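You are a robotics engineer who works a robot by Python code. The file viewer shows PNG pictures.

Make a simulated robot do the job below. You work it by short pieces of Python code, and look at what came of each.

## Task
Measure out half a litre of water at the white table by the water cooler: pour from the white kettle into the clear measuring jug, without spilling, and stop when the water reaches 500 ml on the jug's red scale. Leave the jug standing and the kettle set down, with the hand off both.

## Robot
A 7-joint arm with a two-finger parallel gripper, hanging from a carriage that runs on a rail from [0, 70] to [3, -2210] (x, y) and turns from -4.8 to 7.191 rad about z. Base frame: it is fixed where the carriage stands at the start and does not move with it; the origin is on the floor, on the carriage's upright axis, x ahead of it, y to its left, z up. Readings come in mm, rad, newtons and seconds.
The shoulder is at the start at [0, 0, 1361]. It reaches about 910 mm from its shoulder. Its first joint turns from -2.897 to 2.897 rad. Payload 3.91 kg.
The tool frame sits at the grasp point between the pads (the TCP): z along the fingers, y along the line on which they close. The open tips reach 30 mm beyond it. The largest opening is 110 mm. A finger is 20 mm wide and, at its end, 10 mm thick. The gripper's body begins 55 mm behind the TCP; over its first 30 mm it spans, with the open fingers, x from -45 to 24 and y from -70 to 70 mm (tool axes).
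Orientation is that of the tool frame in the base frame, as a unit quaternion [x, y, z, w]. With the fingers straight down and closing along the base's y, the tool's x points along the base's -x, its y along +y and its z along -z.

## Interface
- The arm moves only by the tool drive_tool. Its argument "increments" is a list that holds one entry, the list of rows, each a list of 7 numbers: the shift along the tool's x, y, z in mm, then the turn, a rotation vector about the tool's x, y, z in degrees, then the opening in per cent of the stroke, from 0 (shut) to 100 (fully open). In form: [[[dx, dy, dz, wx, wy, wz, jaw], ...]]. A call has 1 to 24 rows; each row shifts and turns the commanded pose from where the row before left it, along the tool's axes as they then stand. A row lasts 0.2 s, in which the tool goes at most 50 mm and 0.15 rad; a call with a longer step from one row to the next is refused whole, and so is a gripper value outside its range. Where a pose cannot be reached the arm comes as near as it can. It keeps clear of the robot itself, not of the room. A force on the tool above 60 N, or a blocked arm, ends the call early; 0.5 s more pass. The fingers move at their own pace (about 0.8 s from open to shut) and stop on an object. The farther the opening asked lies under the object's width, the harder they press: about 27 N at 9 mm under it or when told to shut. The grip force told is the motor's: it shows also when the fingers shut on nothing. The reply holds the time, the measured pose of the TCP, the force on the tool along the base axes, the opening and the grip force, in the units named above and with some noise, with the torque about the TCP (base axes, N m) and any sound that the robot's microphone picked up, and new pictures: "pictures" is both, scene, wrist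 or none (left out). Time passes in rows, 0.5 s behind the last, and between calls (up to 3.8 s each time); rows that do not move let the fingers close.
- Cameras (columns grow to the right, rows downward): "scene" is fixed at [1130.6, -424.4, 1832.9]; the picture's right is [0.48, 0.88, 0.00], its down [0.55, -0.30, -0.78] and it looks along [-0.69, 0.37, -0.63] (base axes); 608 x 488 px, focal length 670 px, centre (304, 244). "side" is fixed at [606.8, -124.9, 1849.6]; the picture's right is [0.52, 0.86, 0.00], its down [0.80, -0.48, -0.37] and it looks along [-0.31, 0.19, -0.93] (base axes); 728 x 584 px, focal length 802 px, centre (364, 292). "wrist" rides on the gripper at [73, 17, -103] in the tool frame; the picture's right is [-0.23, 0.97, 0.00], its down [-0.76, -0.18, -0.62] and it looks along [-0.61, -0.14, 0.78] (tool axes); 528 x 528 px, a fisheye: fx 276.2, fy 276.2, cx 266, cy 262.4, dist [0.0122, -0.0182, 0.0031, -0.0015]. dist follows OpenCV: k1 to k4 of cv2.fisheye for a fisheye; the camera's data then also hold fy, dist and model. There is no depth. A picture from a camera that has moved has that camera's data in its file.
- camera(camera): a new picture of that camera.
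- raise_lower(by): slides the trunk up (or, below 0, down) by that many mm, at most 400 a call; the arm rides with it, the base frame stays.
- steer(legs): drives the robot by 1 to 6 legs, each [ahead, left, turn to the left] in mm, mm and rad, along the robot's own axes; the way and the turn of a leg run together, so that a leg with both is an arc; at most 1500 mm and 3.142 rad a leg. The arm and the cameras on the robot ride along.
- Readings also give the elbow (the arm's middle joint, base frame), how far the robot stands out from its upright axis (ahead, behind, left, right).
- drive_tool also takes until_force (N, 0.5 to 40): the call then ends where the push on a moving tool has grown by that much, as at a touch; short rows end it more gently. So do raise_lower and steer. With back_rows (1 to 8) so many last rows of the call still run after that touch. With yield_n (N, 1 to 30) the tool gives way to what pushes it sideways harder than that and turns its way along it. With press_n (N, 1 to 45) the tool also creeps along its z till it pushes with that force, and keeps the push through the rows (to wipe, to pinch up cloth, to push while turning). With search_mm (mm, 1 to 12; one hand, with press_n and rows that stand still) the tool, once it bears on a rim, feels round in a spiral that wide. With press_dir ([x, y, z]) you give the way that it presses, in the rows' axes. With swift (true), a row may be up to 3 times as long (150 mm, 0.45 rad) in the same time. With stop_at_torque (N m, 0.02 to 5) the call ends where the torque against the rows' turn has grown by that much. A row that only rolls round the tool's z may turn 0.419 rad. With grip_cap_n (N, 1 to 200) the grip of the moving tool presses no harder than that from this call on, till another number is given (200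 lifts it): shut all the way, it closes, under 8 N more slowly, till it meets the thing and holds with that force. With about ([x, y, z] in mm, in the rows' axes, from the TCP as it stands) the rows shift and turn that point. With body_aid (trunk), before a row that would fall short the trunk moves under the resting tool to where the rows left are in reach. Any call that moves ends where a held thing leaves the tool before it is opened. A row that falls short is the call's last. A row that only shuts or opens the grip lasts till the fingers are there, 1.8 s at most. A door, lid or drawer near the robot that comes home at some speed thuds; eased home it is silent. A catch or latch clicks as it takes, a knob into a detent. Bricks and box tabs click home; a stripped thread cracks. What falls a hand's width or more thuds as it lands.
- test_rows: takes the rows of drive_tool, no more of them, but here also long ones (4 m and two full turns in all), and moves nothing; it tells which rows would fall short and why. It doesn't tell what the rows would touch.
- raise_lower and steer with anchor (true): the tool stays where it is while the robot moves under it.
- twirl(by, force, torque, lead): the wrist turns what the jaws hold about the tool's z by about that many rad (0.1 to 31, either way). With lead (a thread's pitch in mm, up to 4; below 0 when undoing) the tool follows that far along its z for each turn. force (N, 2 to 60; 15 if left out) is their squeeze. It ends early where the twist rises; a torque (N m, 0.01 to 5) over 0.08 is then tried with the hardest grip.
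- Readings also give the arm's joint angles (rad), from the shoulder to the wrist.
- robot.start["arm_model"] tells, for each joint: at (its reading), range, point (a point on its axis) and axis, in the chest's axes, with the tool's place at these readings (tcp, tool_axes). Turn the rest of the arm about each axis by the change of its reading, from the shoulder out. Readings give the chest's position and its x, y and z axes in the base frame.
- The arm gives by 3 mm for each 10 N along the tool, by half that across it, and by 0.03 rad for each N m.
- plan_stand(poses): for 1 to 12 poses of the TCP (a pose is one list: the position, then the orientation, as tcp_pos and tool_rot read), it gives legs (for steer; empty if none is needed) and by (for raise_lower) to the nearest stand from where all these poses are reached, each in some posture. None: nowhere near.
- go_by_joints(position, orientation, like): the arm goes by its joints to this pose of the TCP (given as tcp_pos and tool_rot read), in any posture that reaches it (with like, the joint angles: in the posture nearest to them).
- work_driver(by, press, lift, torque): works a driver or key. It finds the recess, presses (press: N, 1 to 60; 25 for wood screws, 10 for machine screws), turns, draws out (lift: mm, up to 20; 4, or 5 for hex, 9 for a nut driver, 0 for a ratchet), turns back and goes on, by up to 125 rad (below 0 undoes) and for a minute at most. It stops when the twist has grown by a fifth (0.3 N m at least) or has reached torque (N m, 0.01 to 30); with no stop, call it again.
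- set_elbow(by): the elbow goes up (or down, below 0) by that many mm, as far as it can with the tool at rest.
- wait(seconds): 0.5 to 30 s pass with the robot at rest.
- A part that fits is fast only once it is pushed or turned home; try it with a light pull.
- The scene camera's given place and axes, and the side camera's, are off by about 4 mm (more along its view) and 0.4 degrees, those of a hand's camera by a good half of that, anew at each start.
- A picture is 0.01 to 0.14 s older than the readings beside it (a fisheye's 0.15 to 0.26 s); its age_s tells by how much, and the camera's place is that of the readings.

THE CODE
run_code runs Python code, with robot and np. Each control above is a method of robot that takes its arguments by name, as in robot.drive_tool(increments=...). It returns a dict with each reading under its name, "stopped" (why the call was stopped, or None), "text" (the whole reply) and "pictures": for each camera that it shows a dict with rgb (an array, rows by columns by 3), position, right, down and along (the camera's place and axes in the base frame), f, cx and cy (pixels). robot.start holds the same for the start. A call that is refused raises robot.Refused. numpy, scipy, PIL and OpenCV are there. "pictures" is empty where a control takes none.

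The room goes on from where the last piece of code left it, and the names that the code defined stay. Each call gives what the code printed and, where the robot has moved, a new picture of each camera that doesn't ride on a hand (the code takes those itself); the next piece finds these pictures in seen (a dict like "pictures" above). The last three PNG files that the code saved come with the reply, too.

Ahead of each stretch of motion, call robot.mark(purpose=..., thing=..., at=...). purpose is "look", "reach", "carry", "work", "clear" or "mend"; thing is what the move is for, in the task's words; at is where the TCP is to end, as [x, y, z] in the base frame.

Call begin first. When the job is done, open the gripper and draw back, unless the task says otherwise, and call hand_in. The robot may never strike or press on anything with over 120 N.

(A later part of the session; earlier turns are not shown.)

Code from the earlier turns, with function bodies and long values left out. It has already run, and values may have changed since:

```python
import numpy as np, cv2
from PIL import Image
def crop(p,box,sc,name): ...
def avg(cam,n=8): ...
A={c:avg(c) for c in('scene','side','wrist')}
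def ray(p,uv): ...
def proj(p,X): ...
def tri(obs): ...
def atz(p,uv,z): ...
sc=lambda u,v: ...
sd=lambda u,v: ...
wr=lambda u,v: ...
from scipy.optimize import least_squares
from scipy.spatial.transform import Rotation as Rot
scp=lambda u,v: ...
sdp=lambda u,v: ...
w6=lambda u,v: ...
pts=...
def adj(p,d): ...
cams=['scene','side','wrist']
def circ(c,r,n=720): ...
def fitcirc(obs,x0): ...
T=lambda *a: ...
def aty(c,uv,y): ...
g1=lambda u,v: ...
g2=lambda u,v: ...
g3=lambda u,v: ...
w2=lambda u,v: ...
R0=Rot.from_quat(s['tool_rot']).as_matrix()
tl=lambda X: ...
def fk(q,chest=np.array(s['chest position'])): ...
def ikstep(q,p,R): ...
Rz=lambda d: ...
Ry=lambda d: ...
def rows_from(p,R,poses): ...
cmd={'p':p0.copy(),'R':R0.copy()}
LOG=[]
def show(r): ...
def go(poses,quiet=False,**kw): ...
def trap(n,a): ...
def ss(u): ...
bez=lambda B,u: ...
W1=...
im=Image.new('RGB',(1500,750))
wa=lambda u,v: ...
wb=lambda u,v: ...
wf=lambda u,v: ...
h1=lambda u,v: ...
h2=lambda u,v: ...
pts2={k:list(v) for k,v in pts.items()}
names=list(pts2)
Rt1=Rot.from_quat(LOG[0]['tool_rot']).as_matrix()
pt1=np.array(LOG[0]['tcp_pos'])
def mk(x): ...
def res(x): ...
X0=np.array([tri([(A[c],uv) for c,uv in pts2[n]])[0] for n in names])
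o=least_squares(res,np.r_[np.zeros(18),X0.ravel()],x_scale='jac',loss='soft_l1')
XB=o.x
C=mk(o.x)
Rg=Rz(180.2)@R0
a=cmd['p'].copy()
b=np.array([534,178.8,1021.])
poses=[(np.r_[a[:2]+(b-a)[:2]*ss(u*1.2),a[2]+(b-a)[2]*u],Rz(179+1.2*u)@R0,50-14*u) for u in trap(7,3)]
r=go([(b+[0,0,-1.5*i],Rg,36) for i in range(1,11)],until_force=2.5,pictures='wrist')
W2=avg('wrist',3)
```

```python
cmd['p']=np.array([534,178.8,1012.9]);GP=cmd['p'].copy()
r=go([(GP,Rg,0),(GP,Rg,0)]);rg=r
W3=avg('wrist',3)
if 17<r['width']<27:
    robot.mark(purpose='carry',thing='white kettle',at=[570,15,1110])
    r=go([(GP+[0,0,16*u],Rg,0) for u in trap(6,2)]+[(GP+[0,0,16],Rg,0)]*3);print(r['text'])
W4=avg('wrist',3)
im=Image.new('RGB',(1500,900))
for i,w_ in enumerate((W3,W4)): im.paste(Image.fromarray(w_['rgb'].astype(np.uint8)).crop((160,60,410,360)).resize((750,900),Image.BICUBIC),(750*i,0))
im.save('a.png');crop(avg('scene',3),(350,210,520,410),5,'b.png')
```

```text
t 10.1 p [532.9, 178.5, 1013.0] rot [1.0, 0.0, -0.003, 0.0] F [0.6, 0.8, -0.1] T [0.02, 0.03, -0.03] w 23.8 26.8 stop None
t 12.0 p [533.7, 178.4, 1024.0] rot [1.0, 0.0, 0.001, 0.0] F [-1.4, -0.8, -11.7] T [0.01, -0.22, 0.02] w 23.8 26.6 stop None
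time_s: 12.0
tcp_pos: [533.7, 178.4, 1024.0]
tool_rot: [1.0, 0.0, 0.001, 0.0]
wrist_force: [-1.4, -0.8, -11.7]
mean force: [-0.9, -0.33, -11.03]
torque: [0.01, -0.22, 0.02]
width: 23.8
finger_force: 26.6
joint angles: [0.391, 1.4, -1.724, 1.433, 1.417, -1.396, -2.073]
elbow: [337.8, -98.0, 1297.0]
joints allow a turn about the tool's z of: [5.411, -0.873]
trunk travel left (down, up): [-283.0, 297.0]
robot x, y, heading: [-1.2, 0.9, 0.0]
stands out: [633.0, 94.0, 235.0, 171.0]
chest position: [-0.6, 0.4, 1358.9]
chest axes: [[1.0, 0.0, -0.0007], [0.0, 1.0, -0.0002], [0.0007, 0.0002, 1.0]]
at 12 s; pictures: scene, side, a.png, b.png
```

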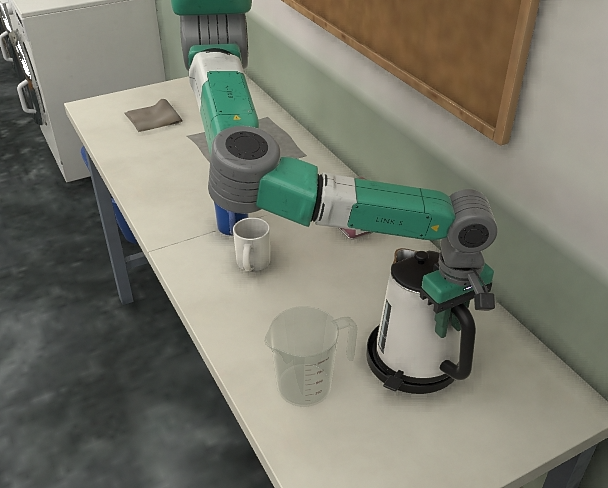

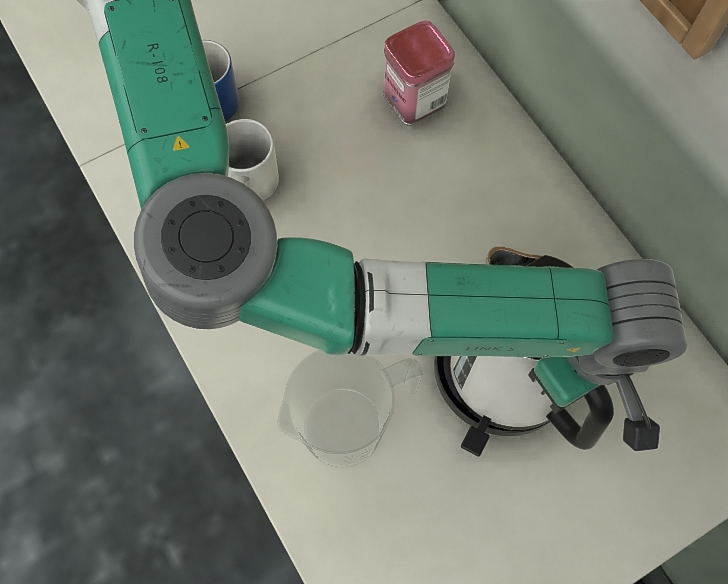

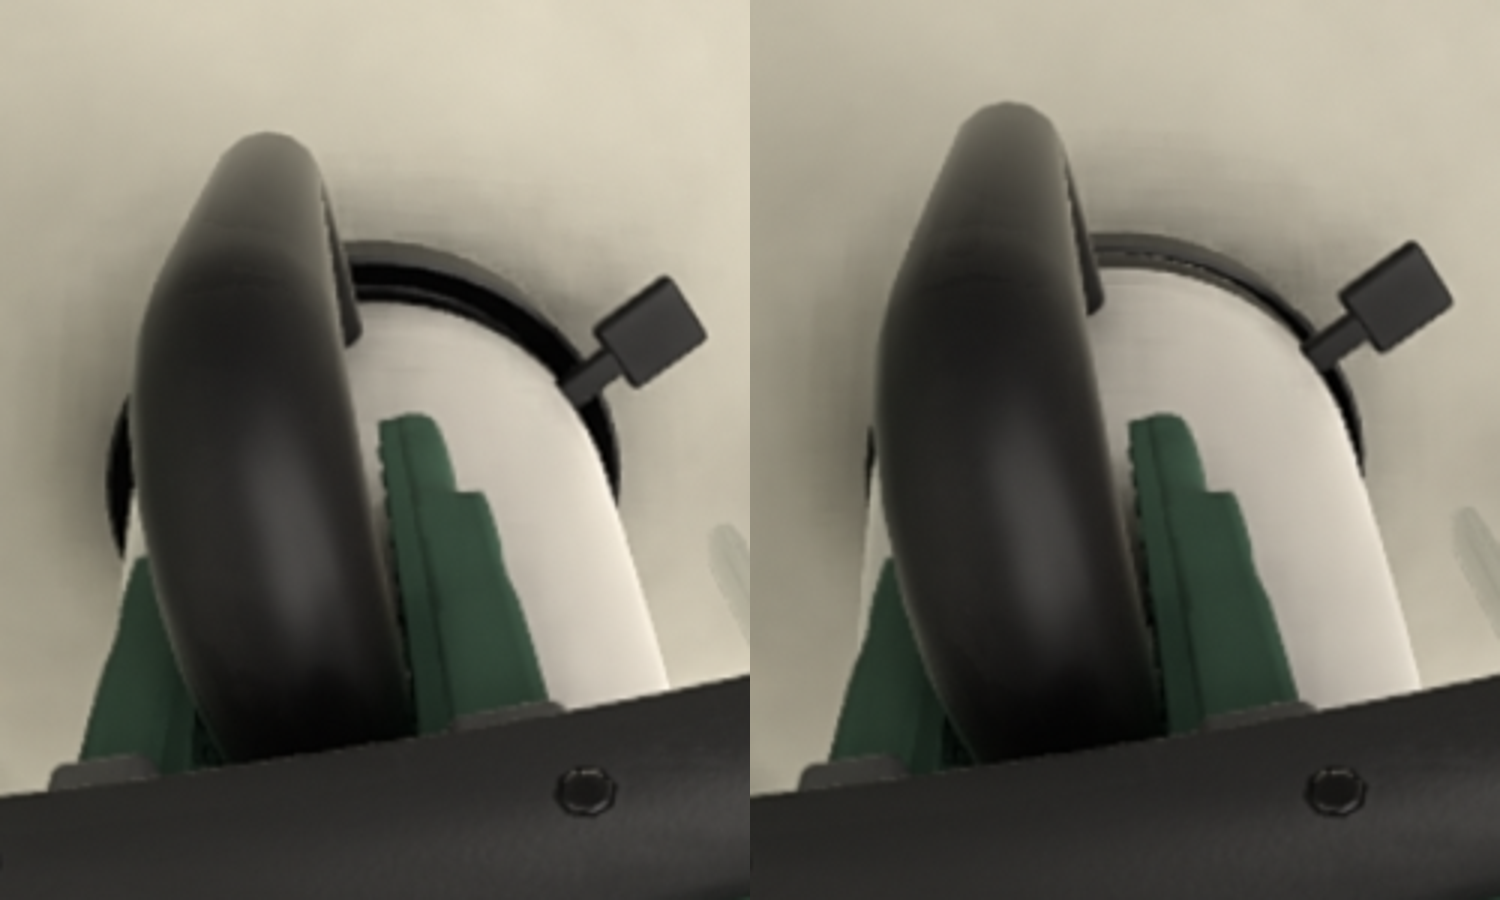

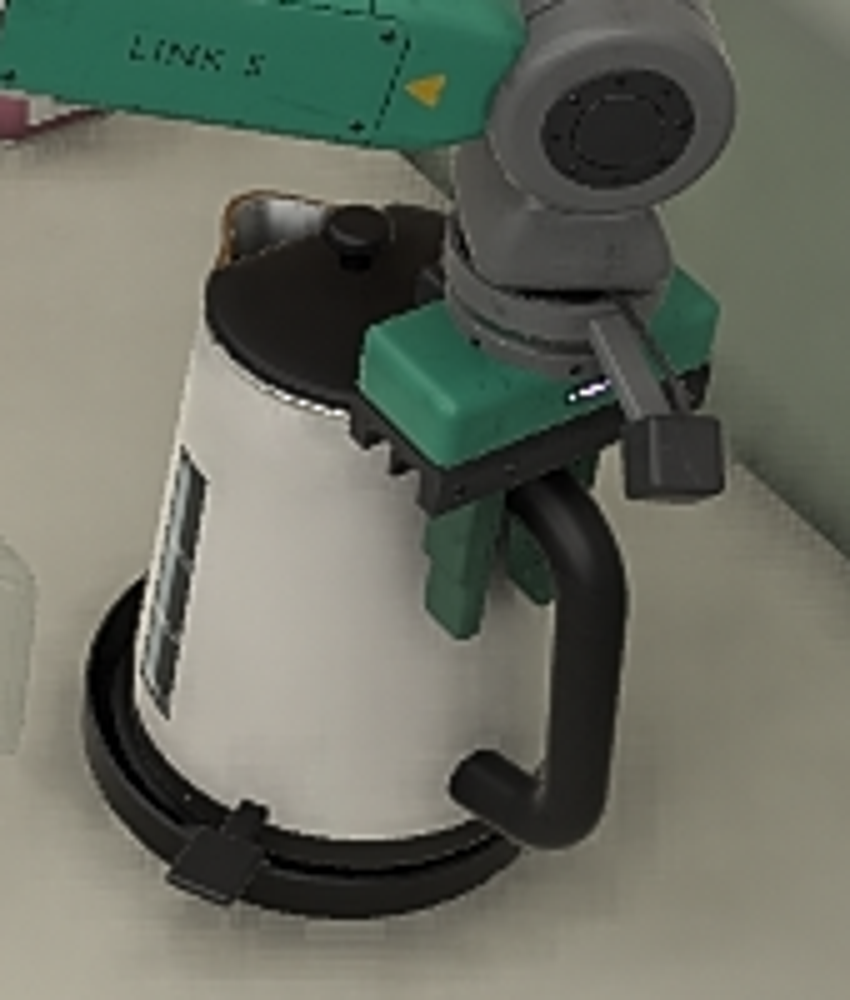

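```python
r=go([(GP+[0,0,16+14*u],Rg,0) for u in trap(5,2)]+[(GP+[0,0,30],Rg,0)]*3);print(r['mean force'])
W5=avg('wrist',3)
def pair(ws,name='a.png'):
    im=Image.new('RGB',(750*len(ws),900))
    for i,w_ in enumerate(ws): im.paste(Image.fromarray(w_['rgb'].astype(np.uint8)).crop((160,40,410,340)).resize((750,900),Image.BICUBIC),(750*i,0))
    im.save(name)
pair((W4,W5));crop(avg('scene',3),(350,210,520,410),5,'b.png')
```

```text
t 14.1 p [533.9, 178.8, 1041.2] rot [1.0, 0.0, 0.0, -0.001] F [-0.1, 0.8, -13.7] T [0.02, -0.76, 0.0] w 23.8 26.9 stop None
[-0.33, 0.03, -13.75]
at 14 s; pictures: scene, side, a.png, b.png
```

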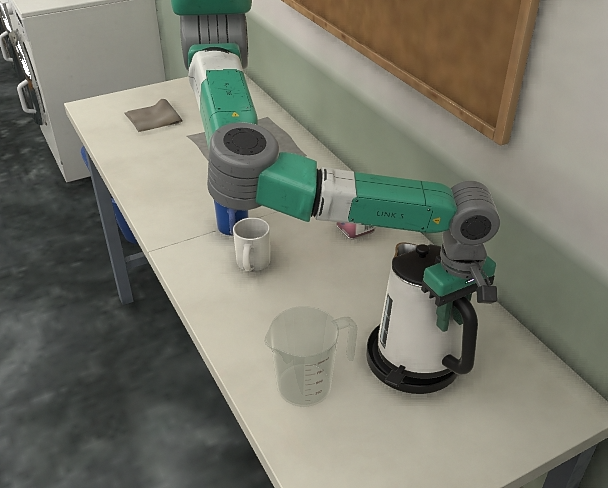

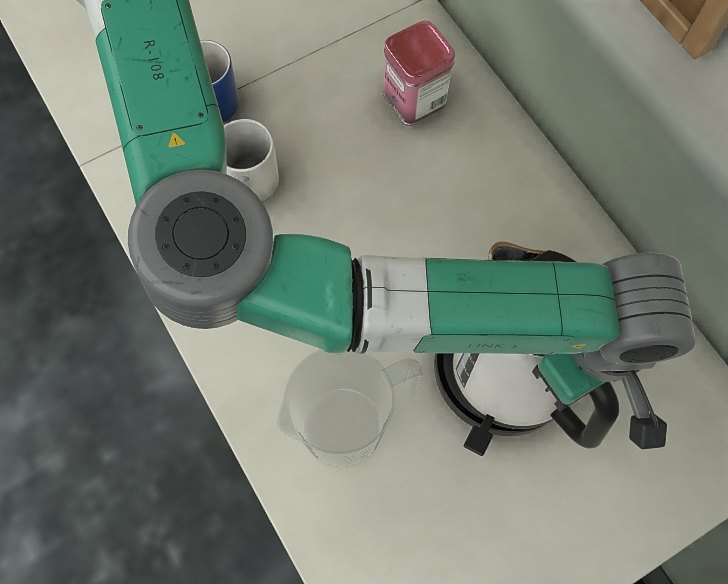

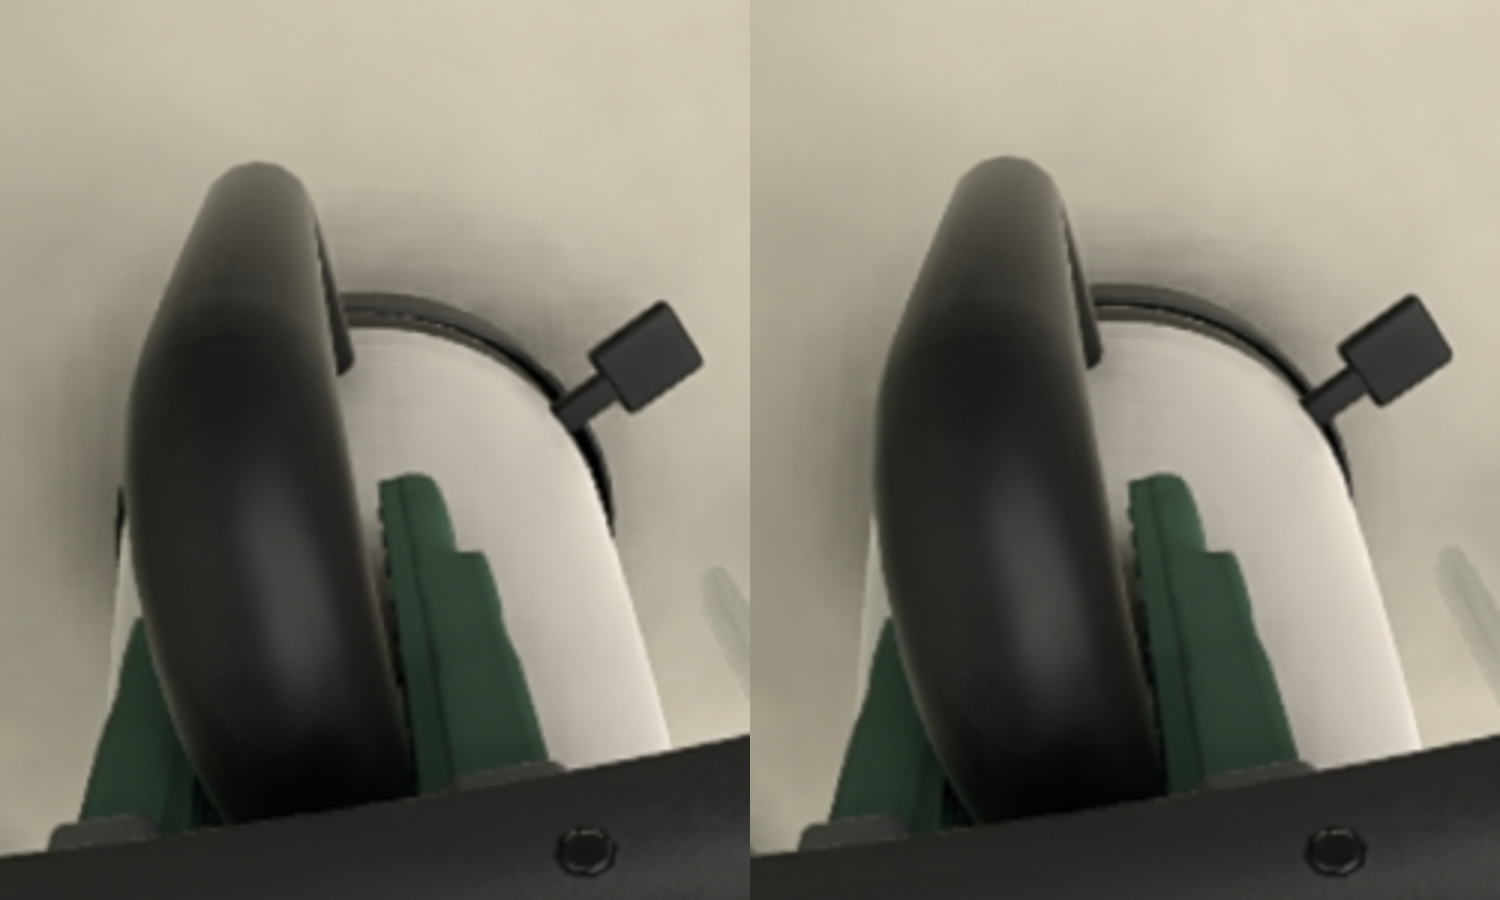

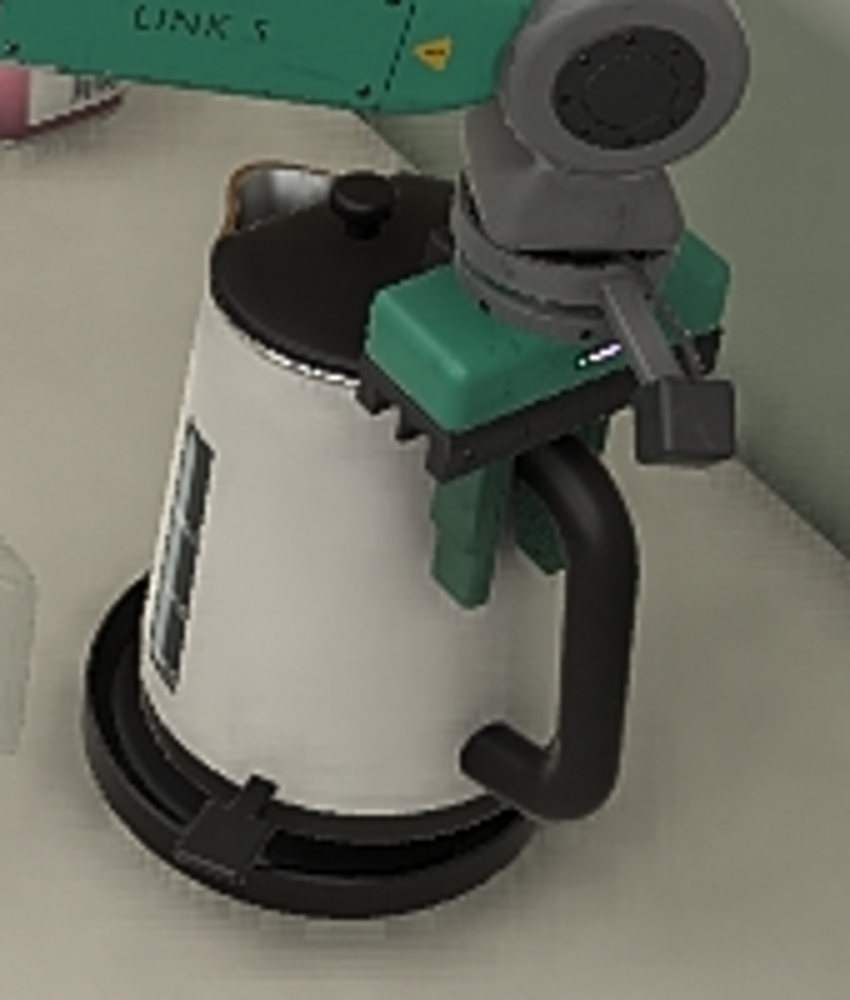

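```python
KP={n:X for n,X in zip(names,XB[18:].reshape(-1,3))}
pG=np.array(rg['tcp_pos']);RGm=Rot.from_quat(rg['tool_rot']).as_matrix()
Rcam_t=Rt1.T@np.c_[W1['right'],W1['down'],W1['along']];pcam_t=Rt1.T@(W1['position']-pt1)
def toolpose(w_):
    R=np.c_[w_['right'],w_['down'],w_['along']]@np.linalg.inv(Rcam_t);R=Rot.from_matrix(R).as_matrix();return w_['position']-R@pcam_t,R
def wcal(w_):
    p,R=toolpose(w_);return adj(w_,np.r_[R@XB[12:15],R@XB[15:18]])
pG,RGm=toolpose(W3);print(pG)
PIV=np.array([533,178.7,1046.])
def k2w(X,sl,p,R):
    X=np.atleast_2d(X);Y=(X-PIV)@Ry(-sl[2]).T+PIV+[sl[0],0,sl[1]]
    return (Y-pG)@RGm@R.T+p
def track(w_,uv,h=14,sr=45,ref=None):
    ref=W3 if ref is None else ref
    g0=np.minimum(ref['rgb'].mean(2),120).astype(np.float32);g=np.minimum(w_['rgb'].mean(2),120).astype(np.float32)
    u,v=int(round(uv[0])),int(round(uv[1]));t=g0[v-h:v+h+1,u-h:u+h+1];S=g[v-h-sr:v+h+sr+1,u-h-sr:u+h+sr+1]
    m=cv2.matchTemplate(S,t,cv2.TM_CCOEFF_NORMED);j,i=np.unravel_index(m.argmax(),m.shape)
    f=lambda a,b,c:0.5*(a-c)/(a-2*b+c)
    return np.array([i-sr+f(*m[j,i-1:i+2]),j-sr+f(*m[j-1:j+2,i])]),m.max()
SWC=(KP['sw1']+KP['sw2'])/2;HB=np.array([594,179.5,921.])
uvS=proj(wcal(W3),SWC)[0];uvH=proj(wcal(W3),HB)[0];print(uvS,uvH)
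def slip(w_,sobs=(),x0=(0,0,4)):
    p,R=toolpose(w_);dS,a=track(w_,uvS);dH,b=track(w_,uvH);cw=wcal(w_)
    def f(sl):
        r=list((proj(cw,k2w(SWC,sl,p,R))[0]-uvS-dS)/.4)+list((proj(cw,k2w(HB,sl,p,R))[0]-uvH-dH)/.4)+[sl[0]/3,sl[1]/3]
        for n,uv in sobs:r+=list((proj(C['scene'],k2w(KP[n],sl,p,R))[0]-uv)/.7)
        return r
    o=least_squares(f,x0);print('slip',o.x.round(2),'res',np.round(o.fun,1),dS.round(1),dH.round(1),round(a,2),round(b,2));return o.x
q=lambda u,v:np.array([350+u/5-.5,210+v/5-.5])
slip(W4);slip(W5)
SL=slip(W5,[('tip',q(245,166)),('knob',q(361,195)),('sw1',q(176,849)),('wTR',q(214,453)),('wTL',q(192,420)),('wBR',q(173,695))])
# water that the kettle keeps at each tilt
gx,gy,gz=np.meshgrid(np.arange(-80,81,2.),np.arange(-80,81,2.),np.arange(873,1060,2.),indexing='ij')
ins=np.hypot(gx,gy)<(79.7-2.5)-(gz-880)*19.2/178
VX=np.c_[gx[ins]+455.2,gz[ins]]
def keep(th):
    t=np.radians(th);h=(VX[:,0]-377)*np.sin(t)+(VX[:,1]-1059)*np.cos(t);return (h<0).sum()*8/1000
print([(t,round(keep(t))) for t in range(45,100,5)])
```

```text
[ 534.81641344  179.04482911 1013.5720749 ]
[387.04077423 160.00185435] [243.66023473 100.78357287]
slip [ 4.4  -1.57  2.22] res [-0.6  0.  -2.1  0.7  1.5 -0.5] [ -1.1 -11.7] [ -2.7 -12.8] 0.99 0.98
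slip [ 4.42 -1.7   2.9 ] res [-1.   0.2 -2.8  0.8  1.5 -0.6] [ -1.2 -13.8] [ -3.1 -14.8] 0.99 0.98
slip [ 0.55 -0.56  4.53] res [ 0.  -0.9 -3.4  2.8  0.2 -0.2  1.8  0.   1.8  0.5  0.6  1.9  0.4  0.1
  0.2 -0.3  1.4  0.2] [ -1.2 -13.8] [ -3.1 -14.8] 0.99 0.98
[(45, 1724), (50, 1496), (55, 1212), (60, 935), (65, 686), (70, 467), (75, 281), (80, 135), (85, 34), (90, 0), (95, 0)]
at 14 s; pictures: none, as the robot has not moved
```

```python
from scipy.spatial import cKDTree
KC=np.array([455.2,178.8]);LIP=np.array([375.5,179.3,1059.4]);JUG=np.array([415.8,-41.5,992.4])
kp=[circ([*KC,z],81-(z-880)*19.2/178,90) for z in np.arange(866,1064,4.)]
for u in np.linspace(0,1,16):
    for v in np.linspace(-1,1,9): kp.append([[375+u*15+abs(v)*28*(1-u),179+v*28*(1-u),1060-60*u]])
for u in np.linspace(0,1,8):
    for e in(KP['sw1'],KP['sw2']): kp.append([e+(np.r_[KC,885]-e)*.36*u])
kp.append([KP['knob']]);KM=np.vstack(kp)
jp=[circ([*JUG[:2],z],51+(z-848)*9.5/144,120) for z in np.arange(848.4,993,3.)]
hd=np.array([433.3,52.1])-JUG[:2];hd/=np.linalg.norm(hd);hn=np.array([hd[1],-hd[0]])
for w_ in(-11,0,11):
    for rr in range(58,104,3):jp.append([[*(JUG[:2]+hd*rr+hn*w_),990]])
    for z in range(880,990,3):jp.append([[*(JUG[:2]+hd*103+hn*w_),z]])
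JT=cKDTree(np.vstack(jp));BT=cKDTree(np.vstack([circ([*KC,872],r_,90) for r_ in range(5,92,5)]))
AZ=20
def Rtool(t,az=AZ):return Rz(az)@Ry(-t)@Rg
def pourpose(t,r_,h,sl,lat=0):
    R=Rtool(t);off=k2w(LIP,sl,np.zeros(3),R)[0];return JUG+Rz(AZ)@[r_,lat,h]-off,R
def clear(p,R,sl):
    Y=k2w(KM,sl,p,R);return JT.query(Y)[0].min().round(1),BT.query(Y)[0].min().round(1),(Y[:,2].min()-848).round()
for t,r_,h in[(42,30,35),(45,30,30),(45,30,35),(50,28,28)]:
    p,R=pourpose(t,r_,h,SL);print(t,r_,h,p.round(),[clear(p,R,[0,0,a])[0] for a in(4.5,0,-5,-15)])
for t,r_,h in[(55,22,30),(60,22,26),(65,22,23),(70,22,20),(75,22,18),(80,22,16)]:
    p,R=pourpose(t,r_,h,[0,0,0]);print(t,r_,h,p.round(),[clear(p,R,[0,0,a])[0] for a in(4.5,0,-5,-15)])
a=cmd['p'].copy();b,_=pourpose(44,30,36,SL)
BZ=[a,a+[15,0,75],b+[50,120,0],b]
carry=[(bez(BZ,u),Rtool(44*np.clip((u-.08)/.92,0,1)**1.15,AZ*ss((u-.15)/.85)),0) for u in trap(24,6)]
qq=np.array(LOG[-1]['joint angles'])
for p,R,j in carry:
    qq=ikstep(qq,p,R);print(p.round(),clear(p,R,SL),qq.round(2))
print(robot.test_rows(increments=[rows_from(cmd['p'],cmd['R'],carry)])['text'])
```

```text
42 30 35 [ 575.   17. 1111.] [np.float64(15.2), np.float64(12.7), np.float64(6.7), np.float64(0.8)]
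45 30 30 [ 571.   15. 1113.] [np.float64(13.0), np.float64(12.0), np.float64(6.3), np.float64(0.4)]
45 30 35 [ 571.   15. 1118.] [np.float64(17.5), np.float64(15.1), np.float64(9.1), np.float64(0.3)]
50 28 28 [ 561.   12. 1122.] [np.float64(13.9), np.float64(12.9), np.float64(7.2), np.float64(1.0)]
55 22 30 [ 557.   10. 1128.] [np.float64(13.5), np.float64(14.4), np.float64(10.6), np.float64(0.9)]
60 22 26 [ 548.    7. 1134.] [np.float64(13.4), np.float64(14.5), np.float64(11.6), np.float64(1.0)]
65 22 23 [ 538.    3. 1141.] [np.float64(14.1), np.float64(15.4), np.float64(13.3), np.float64(0.8)]
70 22 20 [ 5.270e+02 -1.000e+00  1.147e+03] [np.float64(14.6), np.float64(15.9), np.float64(14.6), np.float64(2.1)]
75 22 18 [ 516.   -5. 1153.] [np.float64(15.9), np.float64(17.4), np.float64(16.6), np.float64(4.1)]
80 22 16 [ 504.   -9. 1158.] [np.float64(17.0), np.float64(18.7), np.float64(18.4), np.float64(6.1)]
[ 534.  179. 1045.] (np.float64(40.8), np.float64(11.7), np.float64(36.0)) [ 0.4   1.42 -1.7   1.44  1.44 -1.43 -2.08]
[ 535.  179. 1049.] (np.float64(41.0), np.float64(15.4), np.float64(39.0)) [ 0.4   1.43 -1.69  1.44  1.44 -1.43 -2.08]
[ 537.  178. 1054.] (np.float64(41.1), np.float64(20.9), np.float64(45.0)) [ 0.39  1.43 -1.69  1.44  1.45 -1.44 -2.08]
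[ 539.  178. 1061.] (np.float64(41.0), np.float64(27.2), np.float64(51.0)) [ 0.4   1.44 -1.68  1.44  1.46 -1.45 -2.08]
[ 543.  176. 1069.] (np.float64(41.9), np.float64(31.5), np.float64(55.0)) [ 0.4   1.46 -1.67  1.46  1.44 -1.44 -2.08]
[ 547.  174. 1077.] (np.float64(43.1), np.float64(35.0), np.float64(59.0)) [ 0.41  1.47 -1.67  1.48  1.43 -1.43 -2.07]
[ 552.  171. 1084.] (np.float64(44.8), np.float64(37.3), np.float64(61.0)) [ 0.43  1.49 -1.67  1.5   1.4  -1.42 -2.06]
[ 557.  167. 1091.] (np.float64(46.2), np.float64(38.7), np.float64(63.0)) [ 0.44  1.5  -1.67  1.52  1.38 -1.4  -2.07]
[ 563.  162. 1096.] (np.float64(46.0), np.float64(39.3), np.float64(63.0)) [ 0.46  1.51 -1.67  1.54  1.35 -1.38 -2.08]
[ 568.  157. 1101.] (np.float64(46.3), np.float64(39.2), np.float64(63.0)) [ 0.48  1.52 -1.67  1.57  1.32 -1.36 -2.09]
[ 573.  150. 1105.] (np.float64(46.8), np.float64(38.7), np.float64(63.0)) [ 0.51  1.52 -1.67  1.6   1.29 -1.33 -2.11]
[ 578.  142. 1108.] (np.float64(47.4), np.float64(37.7), np.float64(62.0)) [ 0.54  1.52 -1.68  1.62  1.25 -1.29 -2.14]
[ 582.  134. 1110.] (np.float64(48.0), np.float64(36.4), np.float64(60.0)) [ 0.58  1.53 -1.68  1.65  1.22 -1.26 -2.16]
[ 585.  124. 1112.] (np.float64(48.4), np.float64(34.9), np.float64(59.0)) [ 0.61  1.53 -1.69  1.69  1.18 -1.22 -2.18]
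[ 588.  113. 1114.] (np.float64(48.6), np.float64(34.6), np.float64(57.0)) [ 0.66  1.52 -1.69  1.72  1.14 -1.17 -2.21]
[ 589.  102. 1115.] (np.float64(48.5), np.float64(36.7), np.float64(56.0)) [ 0.71  1.52 -1.7   1.75  1.11 -1.13 -2.23]
[ 590.   89. 1116.] (np.float64(48.4), np.float64(41.8), np.float64(54.0)) [ 0.76  1.51 -1.71  1.79  1.06 -1.08 -2.26]
[ 589.   75. 1116.] (np.float64(48.3), np.float64(48.9), np.float64(53.0)) [ 0.81  1.5  -1.71  1.83  1.02 -1.03 -2.28]
[ 586.   59. 1116.] (np.float64(42.1), np.float64(57.2), np.float64(52.0)) [ 0.87  1.49 -1.72  1.87  0.98 -0.98 -2.29]
[ 583.   46. 1116.] (np.float64(33.3), np.float64(64.4), np.float64(51.0)) [ 0.93  1.48 -1.73  1.9   0.94 -0.93 -2.31]
[ 579.   34. 1116.] (np.float64(26.8), np.float64(70.5), np.float64(51.0)) [ 0.97  1.47 -1.74  1.92  0.9  -0.9  -2.31]
[ 576.   25. 1116.] (np.float64(22.2), np.float64(75.2), np.float64(51.0)) [ 1.01  1.46 -1.74  1.95  0.88 -0.88 -2.32]
[ 574.   19. 1116.] (np.float64(19.3), np.float64(78.5), np.float64(51.0)) [ 1.03  1.45 -1.75  1.96  0.86 -0.86 -2.32]
[ 572.   16. 1116.] (np.float64(18.0), np.float64(80.0), np.float64(51.0)) [ 1.05  1.45 -1.75  1.97  0.85 -0.86 -2.32]
every row is in reach
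at 14 s; pictures: scene, side
```

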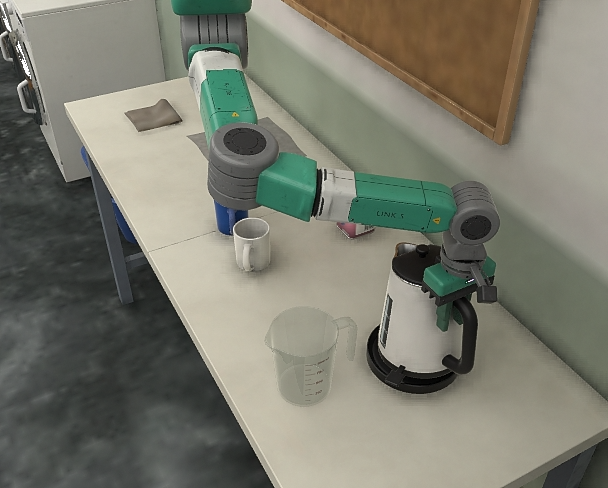

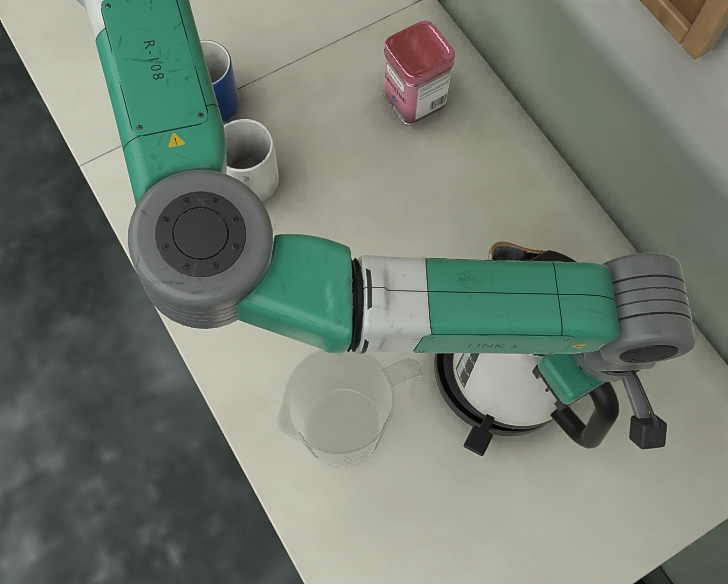

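```python
a=cmd['p'].copy();b,_=pourpose(42,31,39,SL)
BZ=[a,a+[15,0,75],b+[45,120,0],b]
carry=[(bez(BZ,u),Rtool(42*np.clip((u-.08)/.92,0,1)**1.15,AZ*ss((u-.15)/.85)),0) for u in trap(24,6)]
print(np.min([clear(p,R,SL) for p,R,j in carry],0))
robot.mark(purpose='carry',thing='white kettle',at=b.round().tolist())
r=go(carry);print(r['text'])
r=robot.wait(seconds=1.5);print(r['text'])
W6=avg('wrist',3);S6=avg('scene',6);sl6=slip(W6)
def overlay(S,w_,sl,name,box=(240,200,480,420),k=5):
    p,R=toolpose(w_);im=np.array(Image.fromarray(S['rgb'].astype(np.uint8)).crop(box).resize(((box[2]-box[0])*k,(box[3]-box[1])*k),Image.BICUBIC))
    for n in('tip','knob','sw1','sw2','wTR','wTL','wBR','wBL'):
        u=(proj(C['scene'],k2w(KP[n],sl,p,R))[0]+.5-box[:2])*k;cv2.circle(im,(int(u[0]),int(u[1])),3,(255,0,0),-1)
    Image.fromarray(im).save(name);L=k2w(LIP,sl,p,R)[0];print('lip',(Rz(-AZ)@(L-JUG)).round(1),'clear',clear(p,R,sl))
overlay(S6,W6,SL,'b.png');pair((W5,W6))
```

```text
[19.5 11.7 36. ]
t 20.0 p [575.8, 17.8, 1113.9] rot [0.921, 0.163, 0.349, -0.062] F [0.6, 0.2, -13.0] T [0.02, -0.05, 0.01] w 23.8 26.6 stop None
time_s: 20.0
tcp_pos: [575.8, 17.8, 1113.9]
tool_rot: [0.921, 0.163, 0.349, -0.062]
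wrist_force: [0.6, 0.2, -13.0]
torque: [0.02, -0.05, 0.01]
width: 23.8
finger_force: 26.6
joint angles: [1.023, 1.459, -1.742, 1.936, 0.908, -0.878, -2.349]
elbow: [215.3, -281.2, 1310.9]
joints allow a turn about the tool's z of: [6.283, -1.222]
trunk travel left (down, up): [-283.0, 297.0]
robot x, y, heading: [-1.2, 0.9, 0.0]
stands out: [608.0, 98.0, 119.0, 352.0]
chest position: [-0.7, 0.6, 1358.6]
chest axes: [[1.0, 0.0, -0.0008], [0.0, 1.0, 0.0], [0.0008, 0.0, 1.0]]
time_s: 21.5
tcp_pos: [575.7, 17.8, 1113.9]
tool_rot: [0.921, 0.162, 0.349, -0.062]
wrist_force: [0.2, 0.8, -13.4]
mean force: [0.17, -0.01, -13.71]
torque: [0.04, -0.04, -0.01]
width: 23.8
finger_force: 27.2
joint angles: [1.023, 1.459, -1.742, 1.936, 0.908, -0.878, -2.349]
elbow: [216.9, -283.0, 1312.0]
trunk travel left (down, up): [-283.0, 297.0]
robot x, y, heading: [-1.2, 0.9, 0.0]
stands out: [608.0, 98.0, 119.0, 352.0]
chest position: [-0.8, 0.6, 1358.6]
chest axes: [[1.0, 0.0, -0.0009], [0.0, 1.0, 0.0], [0.0009, 0.0, 1.0]]
slip [ 7.33 -5.56 -5.98] res [ -6.5   3.2 -15.5   2.1   2.4  -1.9] [1.6 6.9] [9.4 5.5] 0.81 0.88
lip [29.9  1.7 42.1] clear (np.float64(21.4), np.float64(76.9), np.float64(51.0))
at 21 s; pictures: scene, side, b.png, a.png
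```

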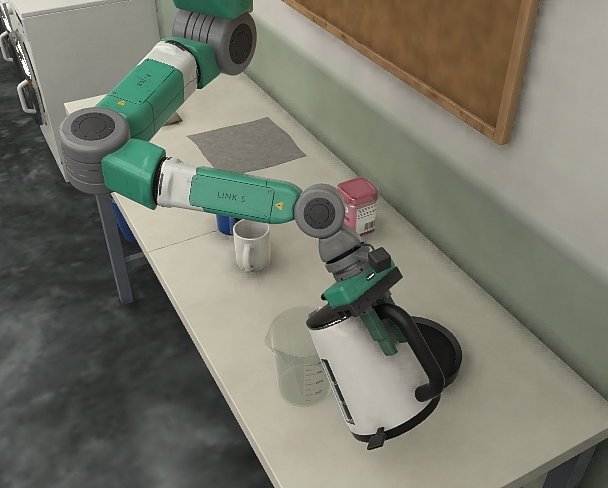

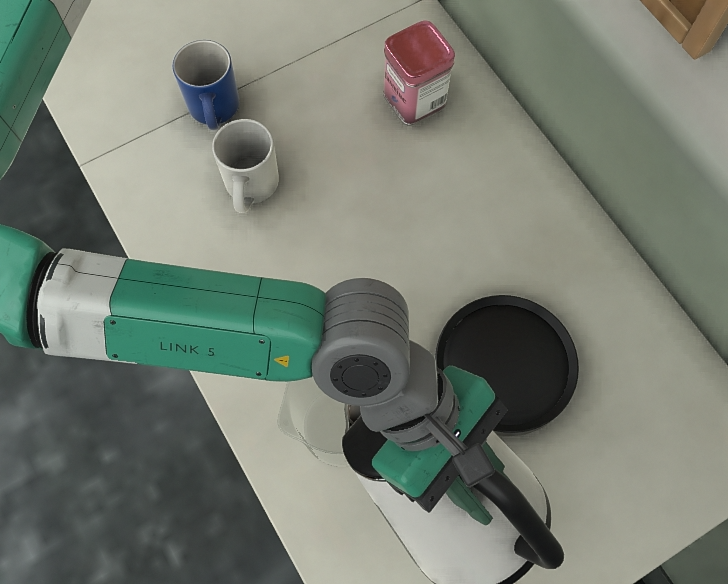

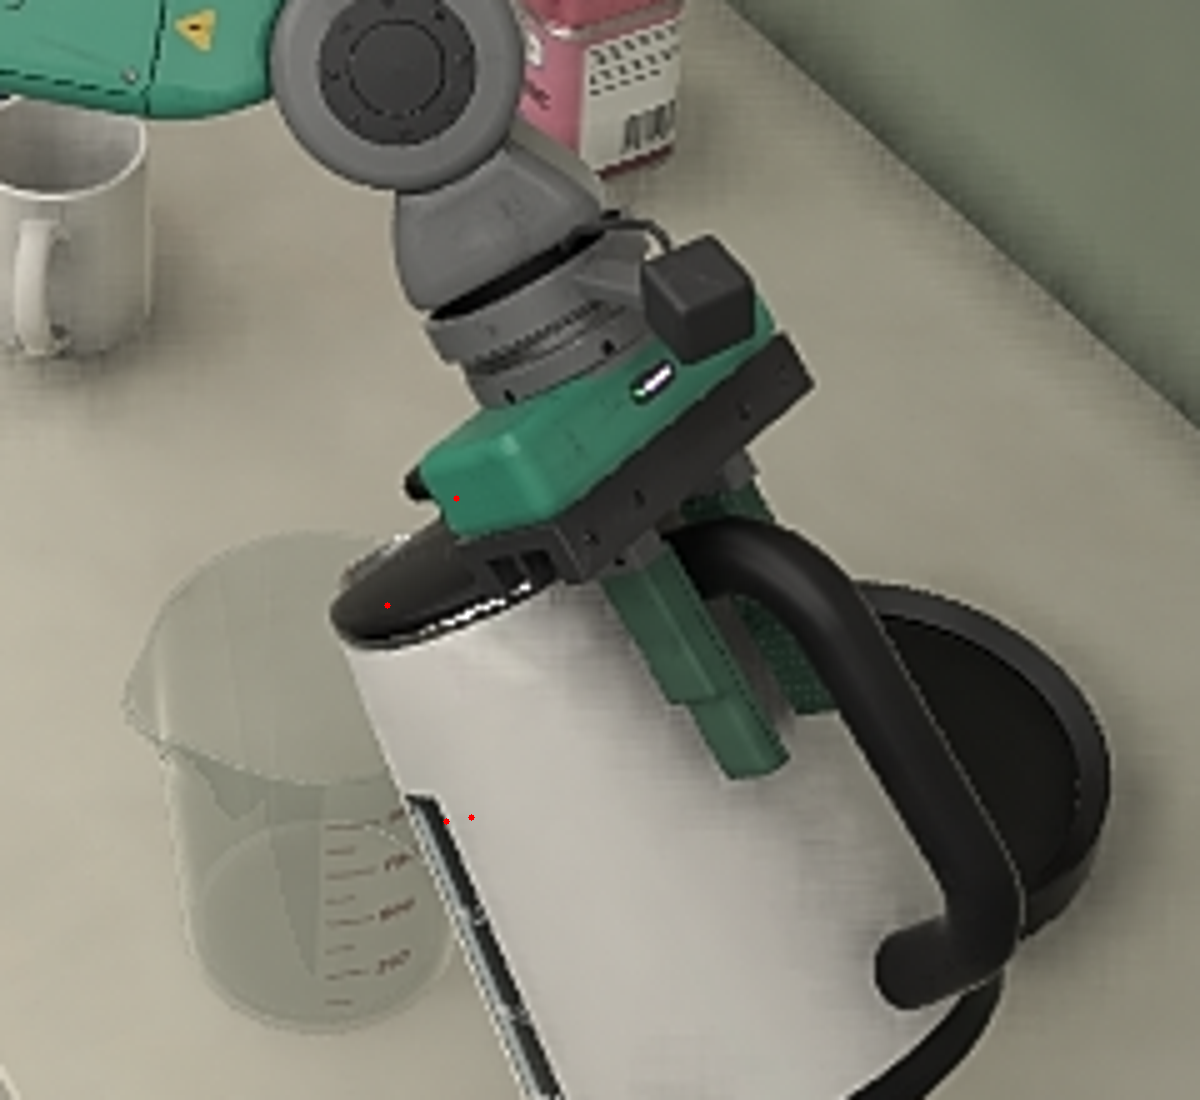

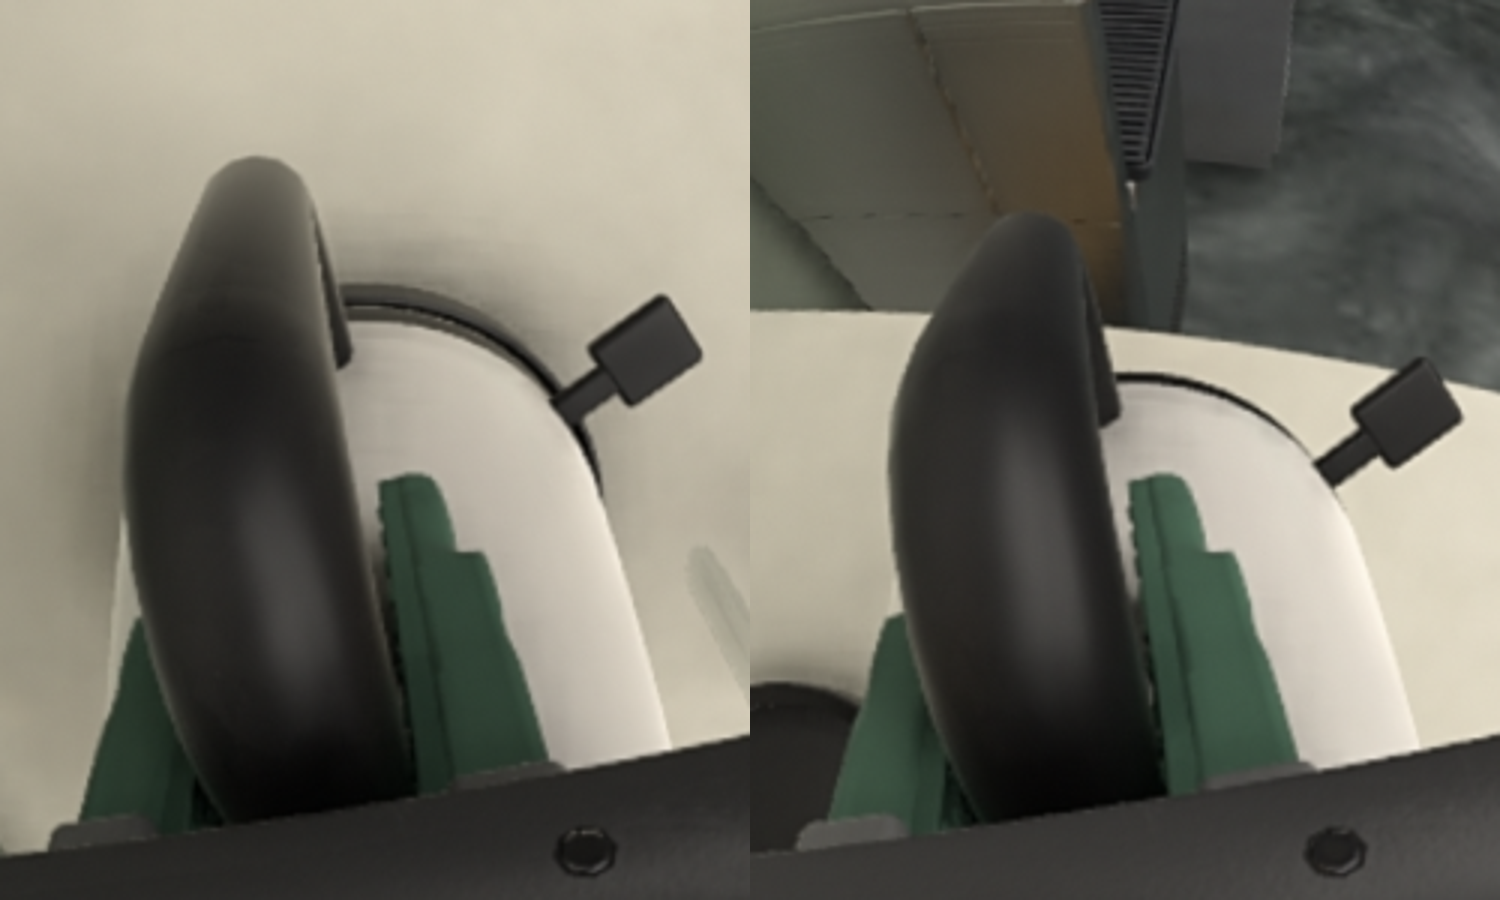

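```python
D6=avg('side',4)
def gam(p,g=.7):
    q_=dict(p);q_['rgb']=np.clip((p['rgb']/255.)**g*255,0,255);return q_
crop(gam(S6),(290,240,470,460),6,'a.png')
crop(gam(D6),(320,280,600,584),4,'b.png')
crop(gam(W6),(190,90,420,320),5,'c.png')
```

```text
at 21 s; pictures: a.png, b.png, c.png
```

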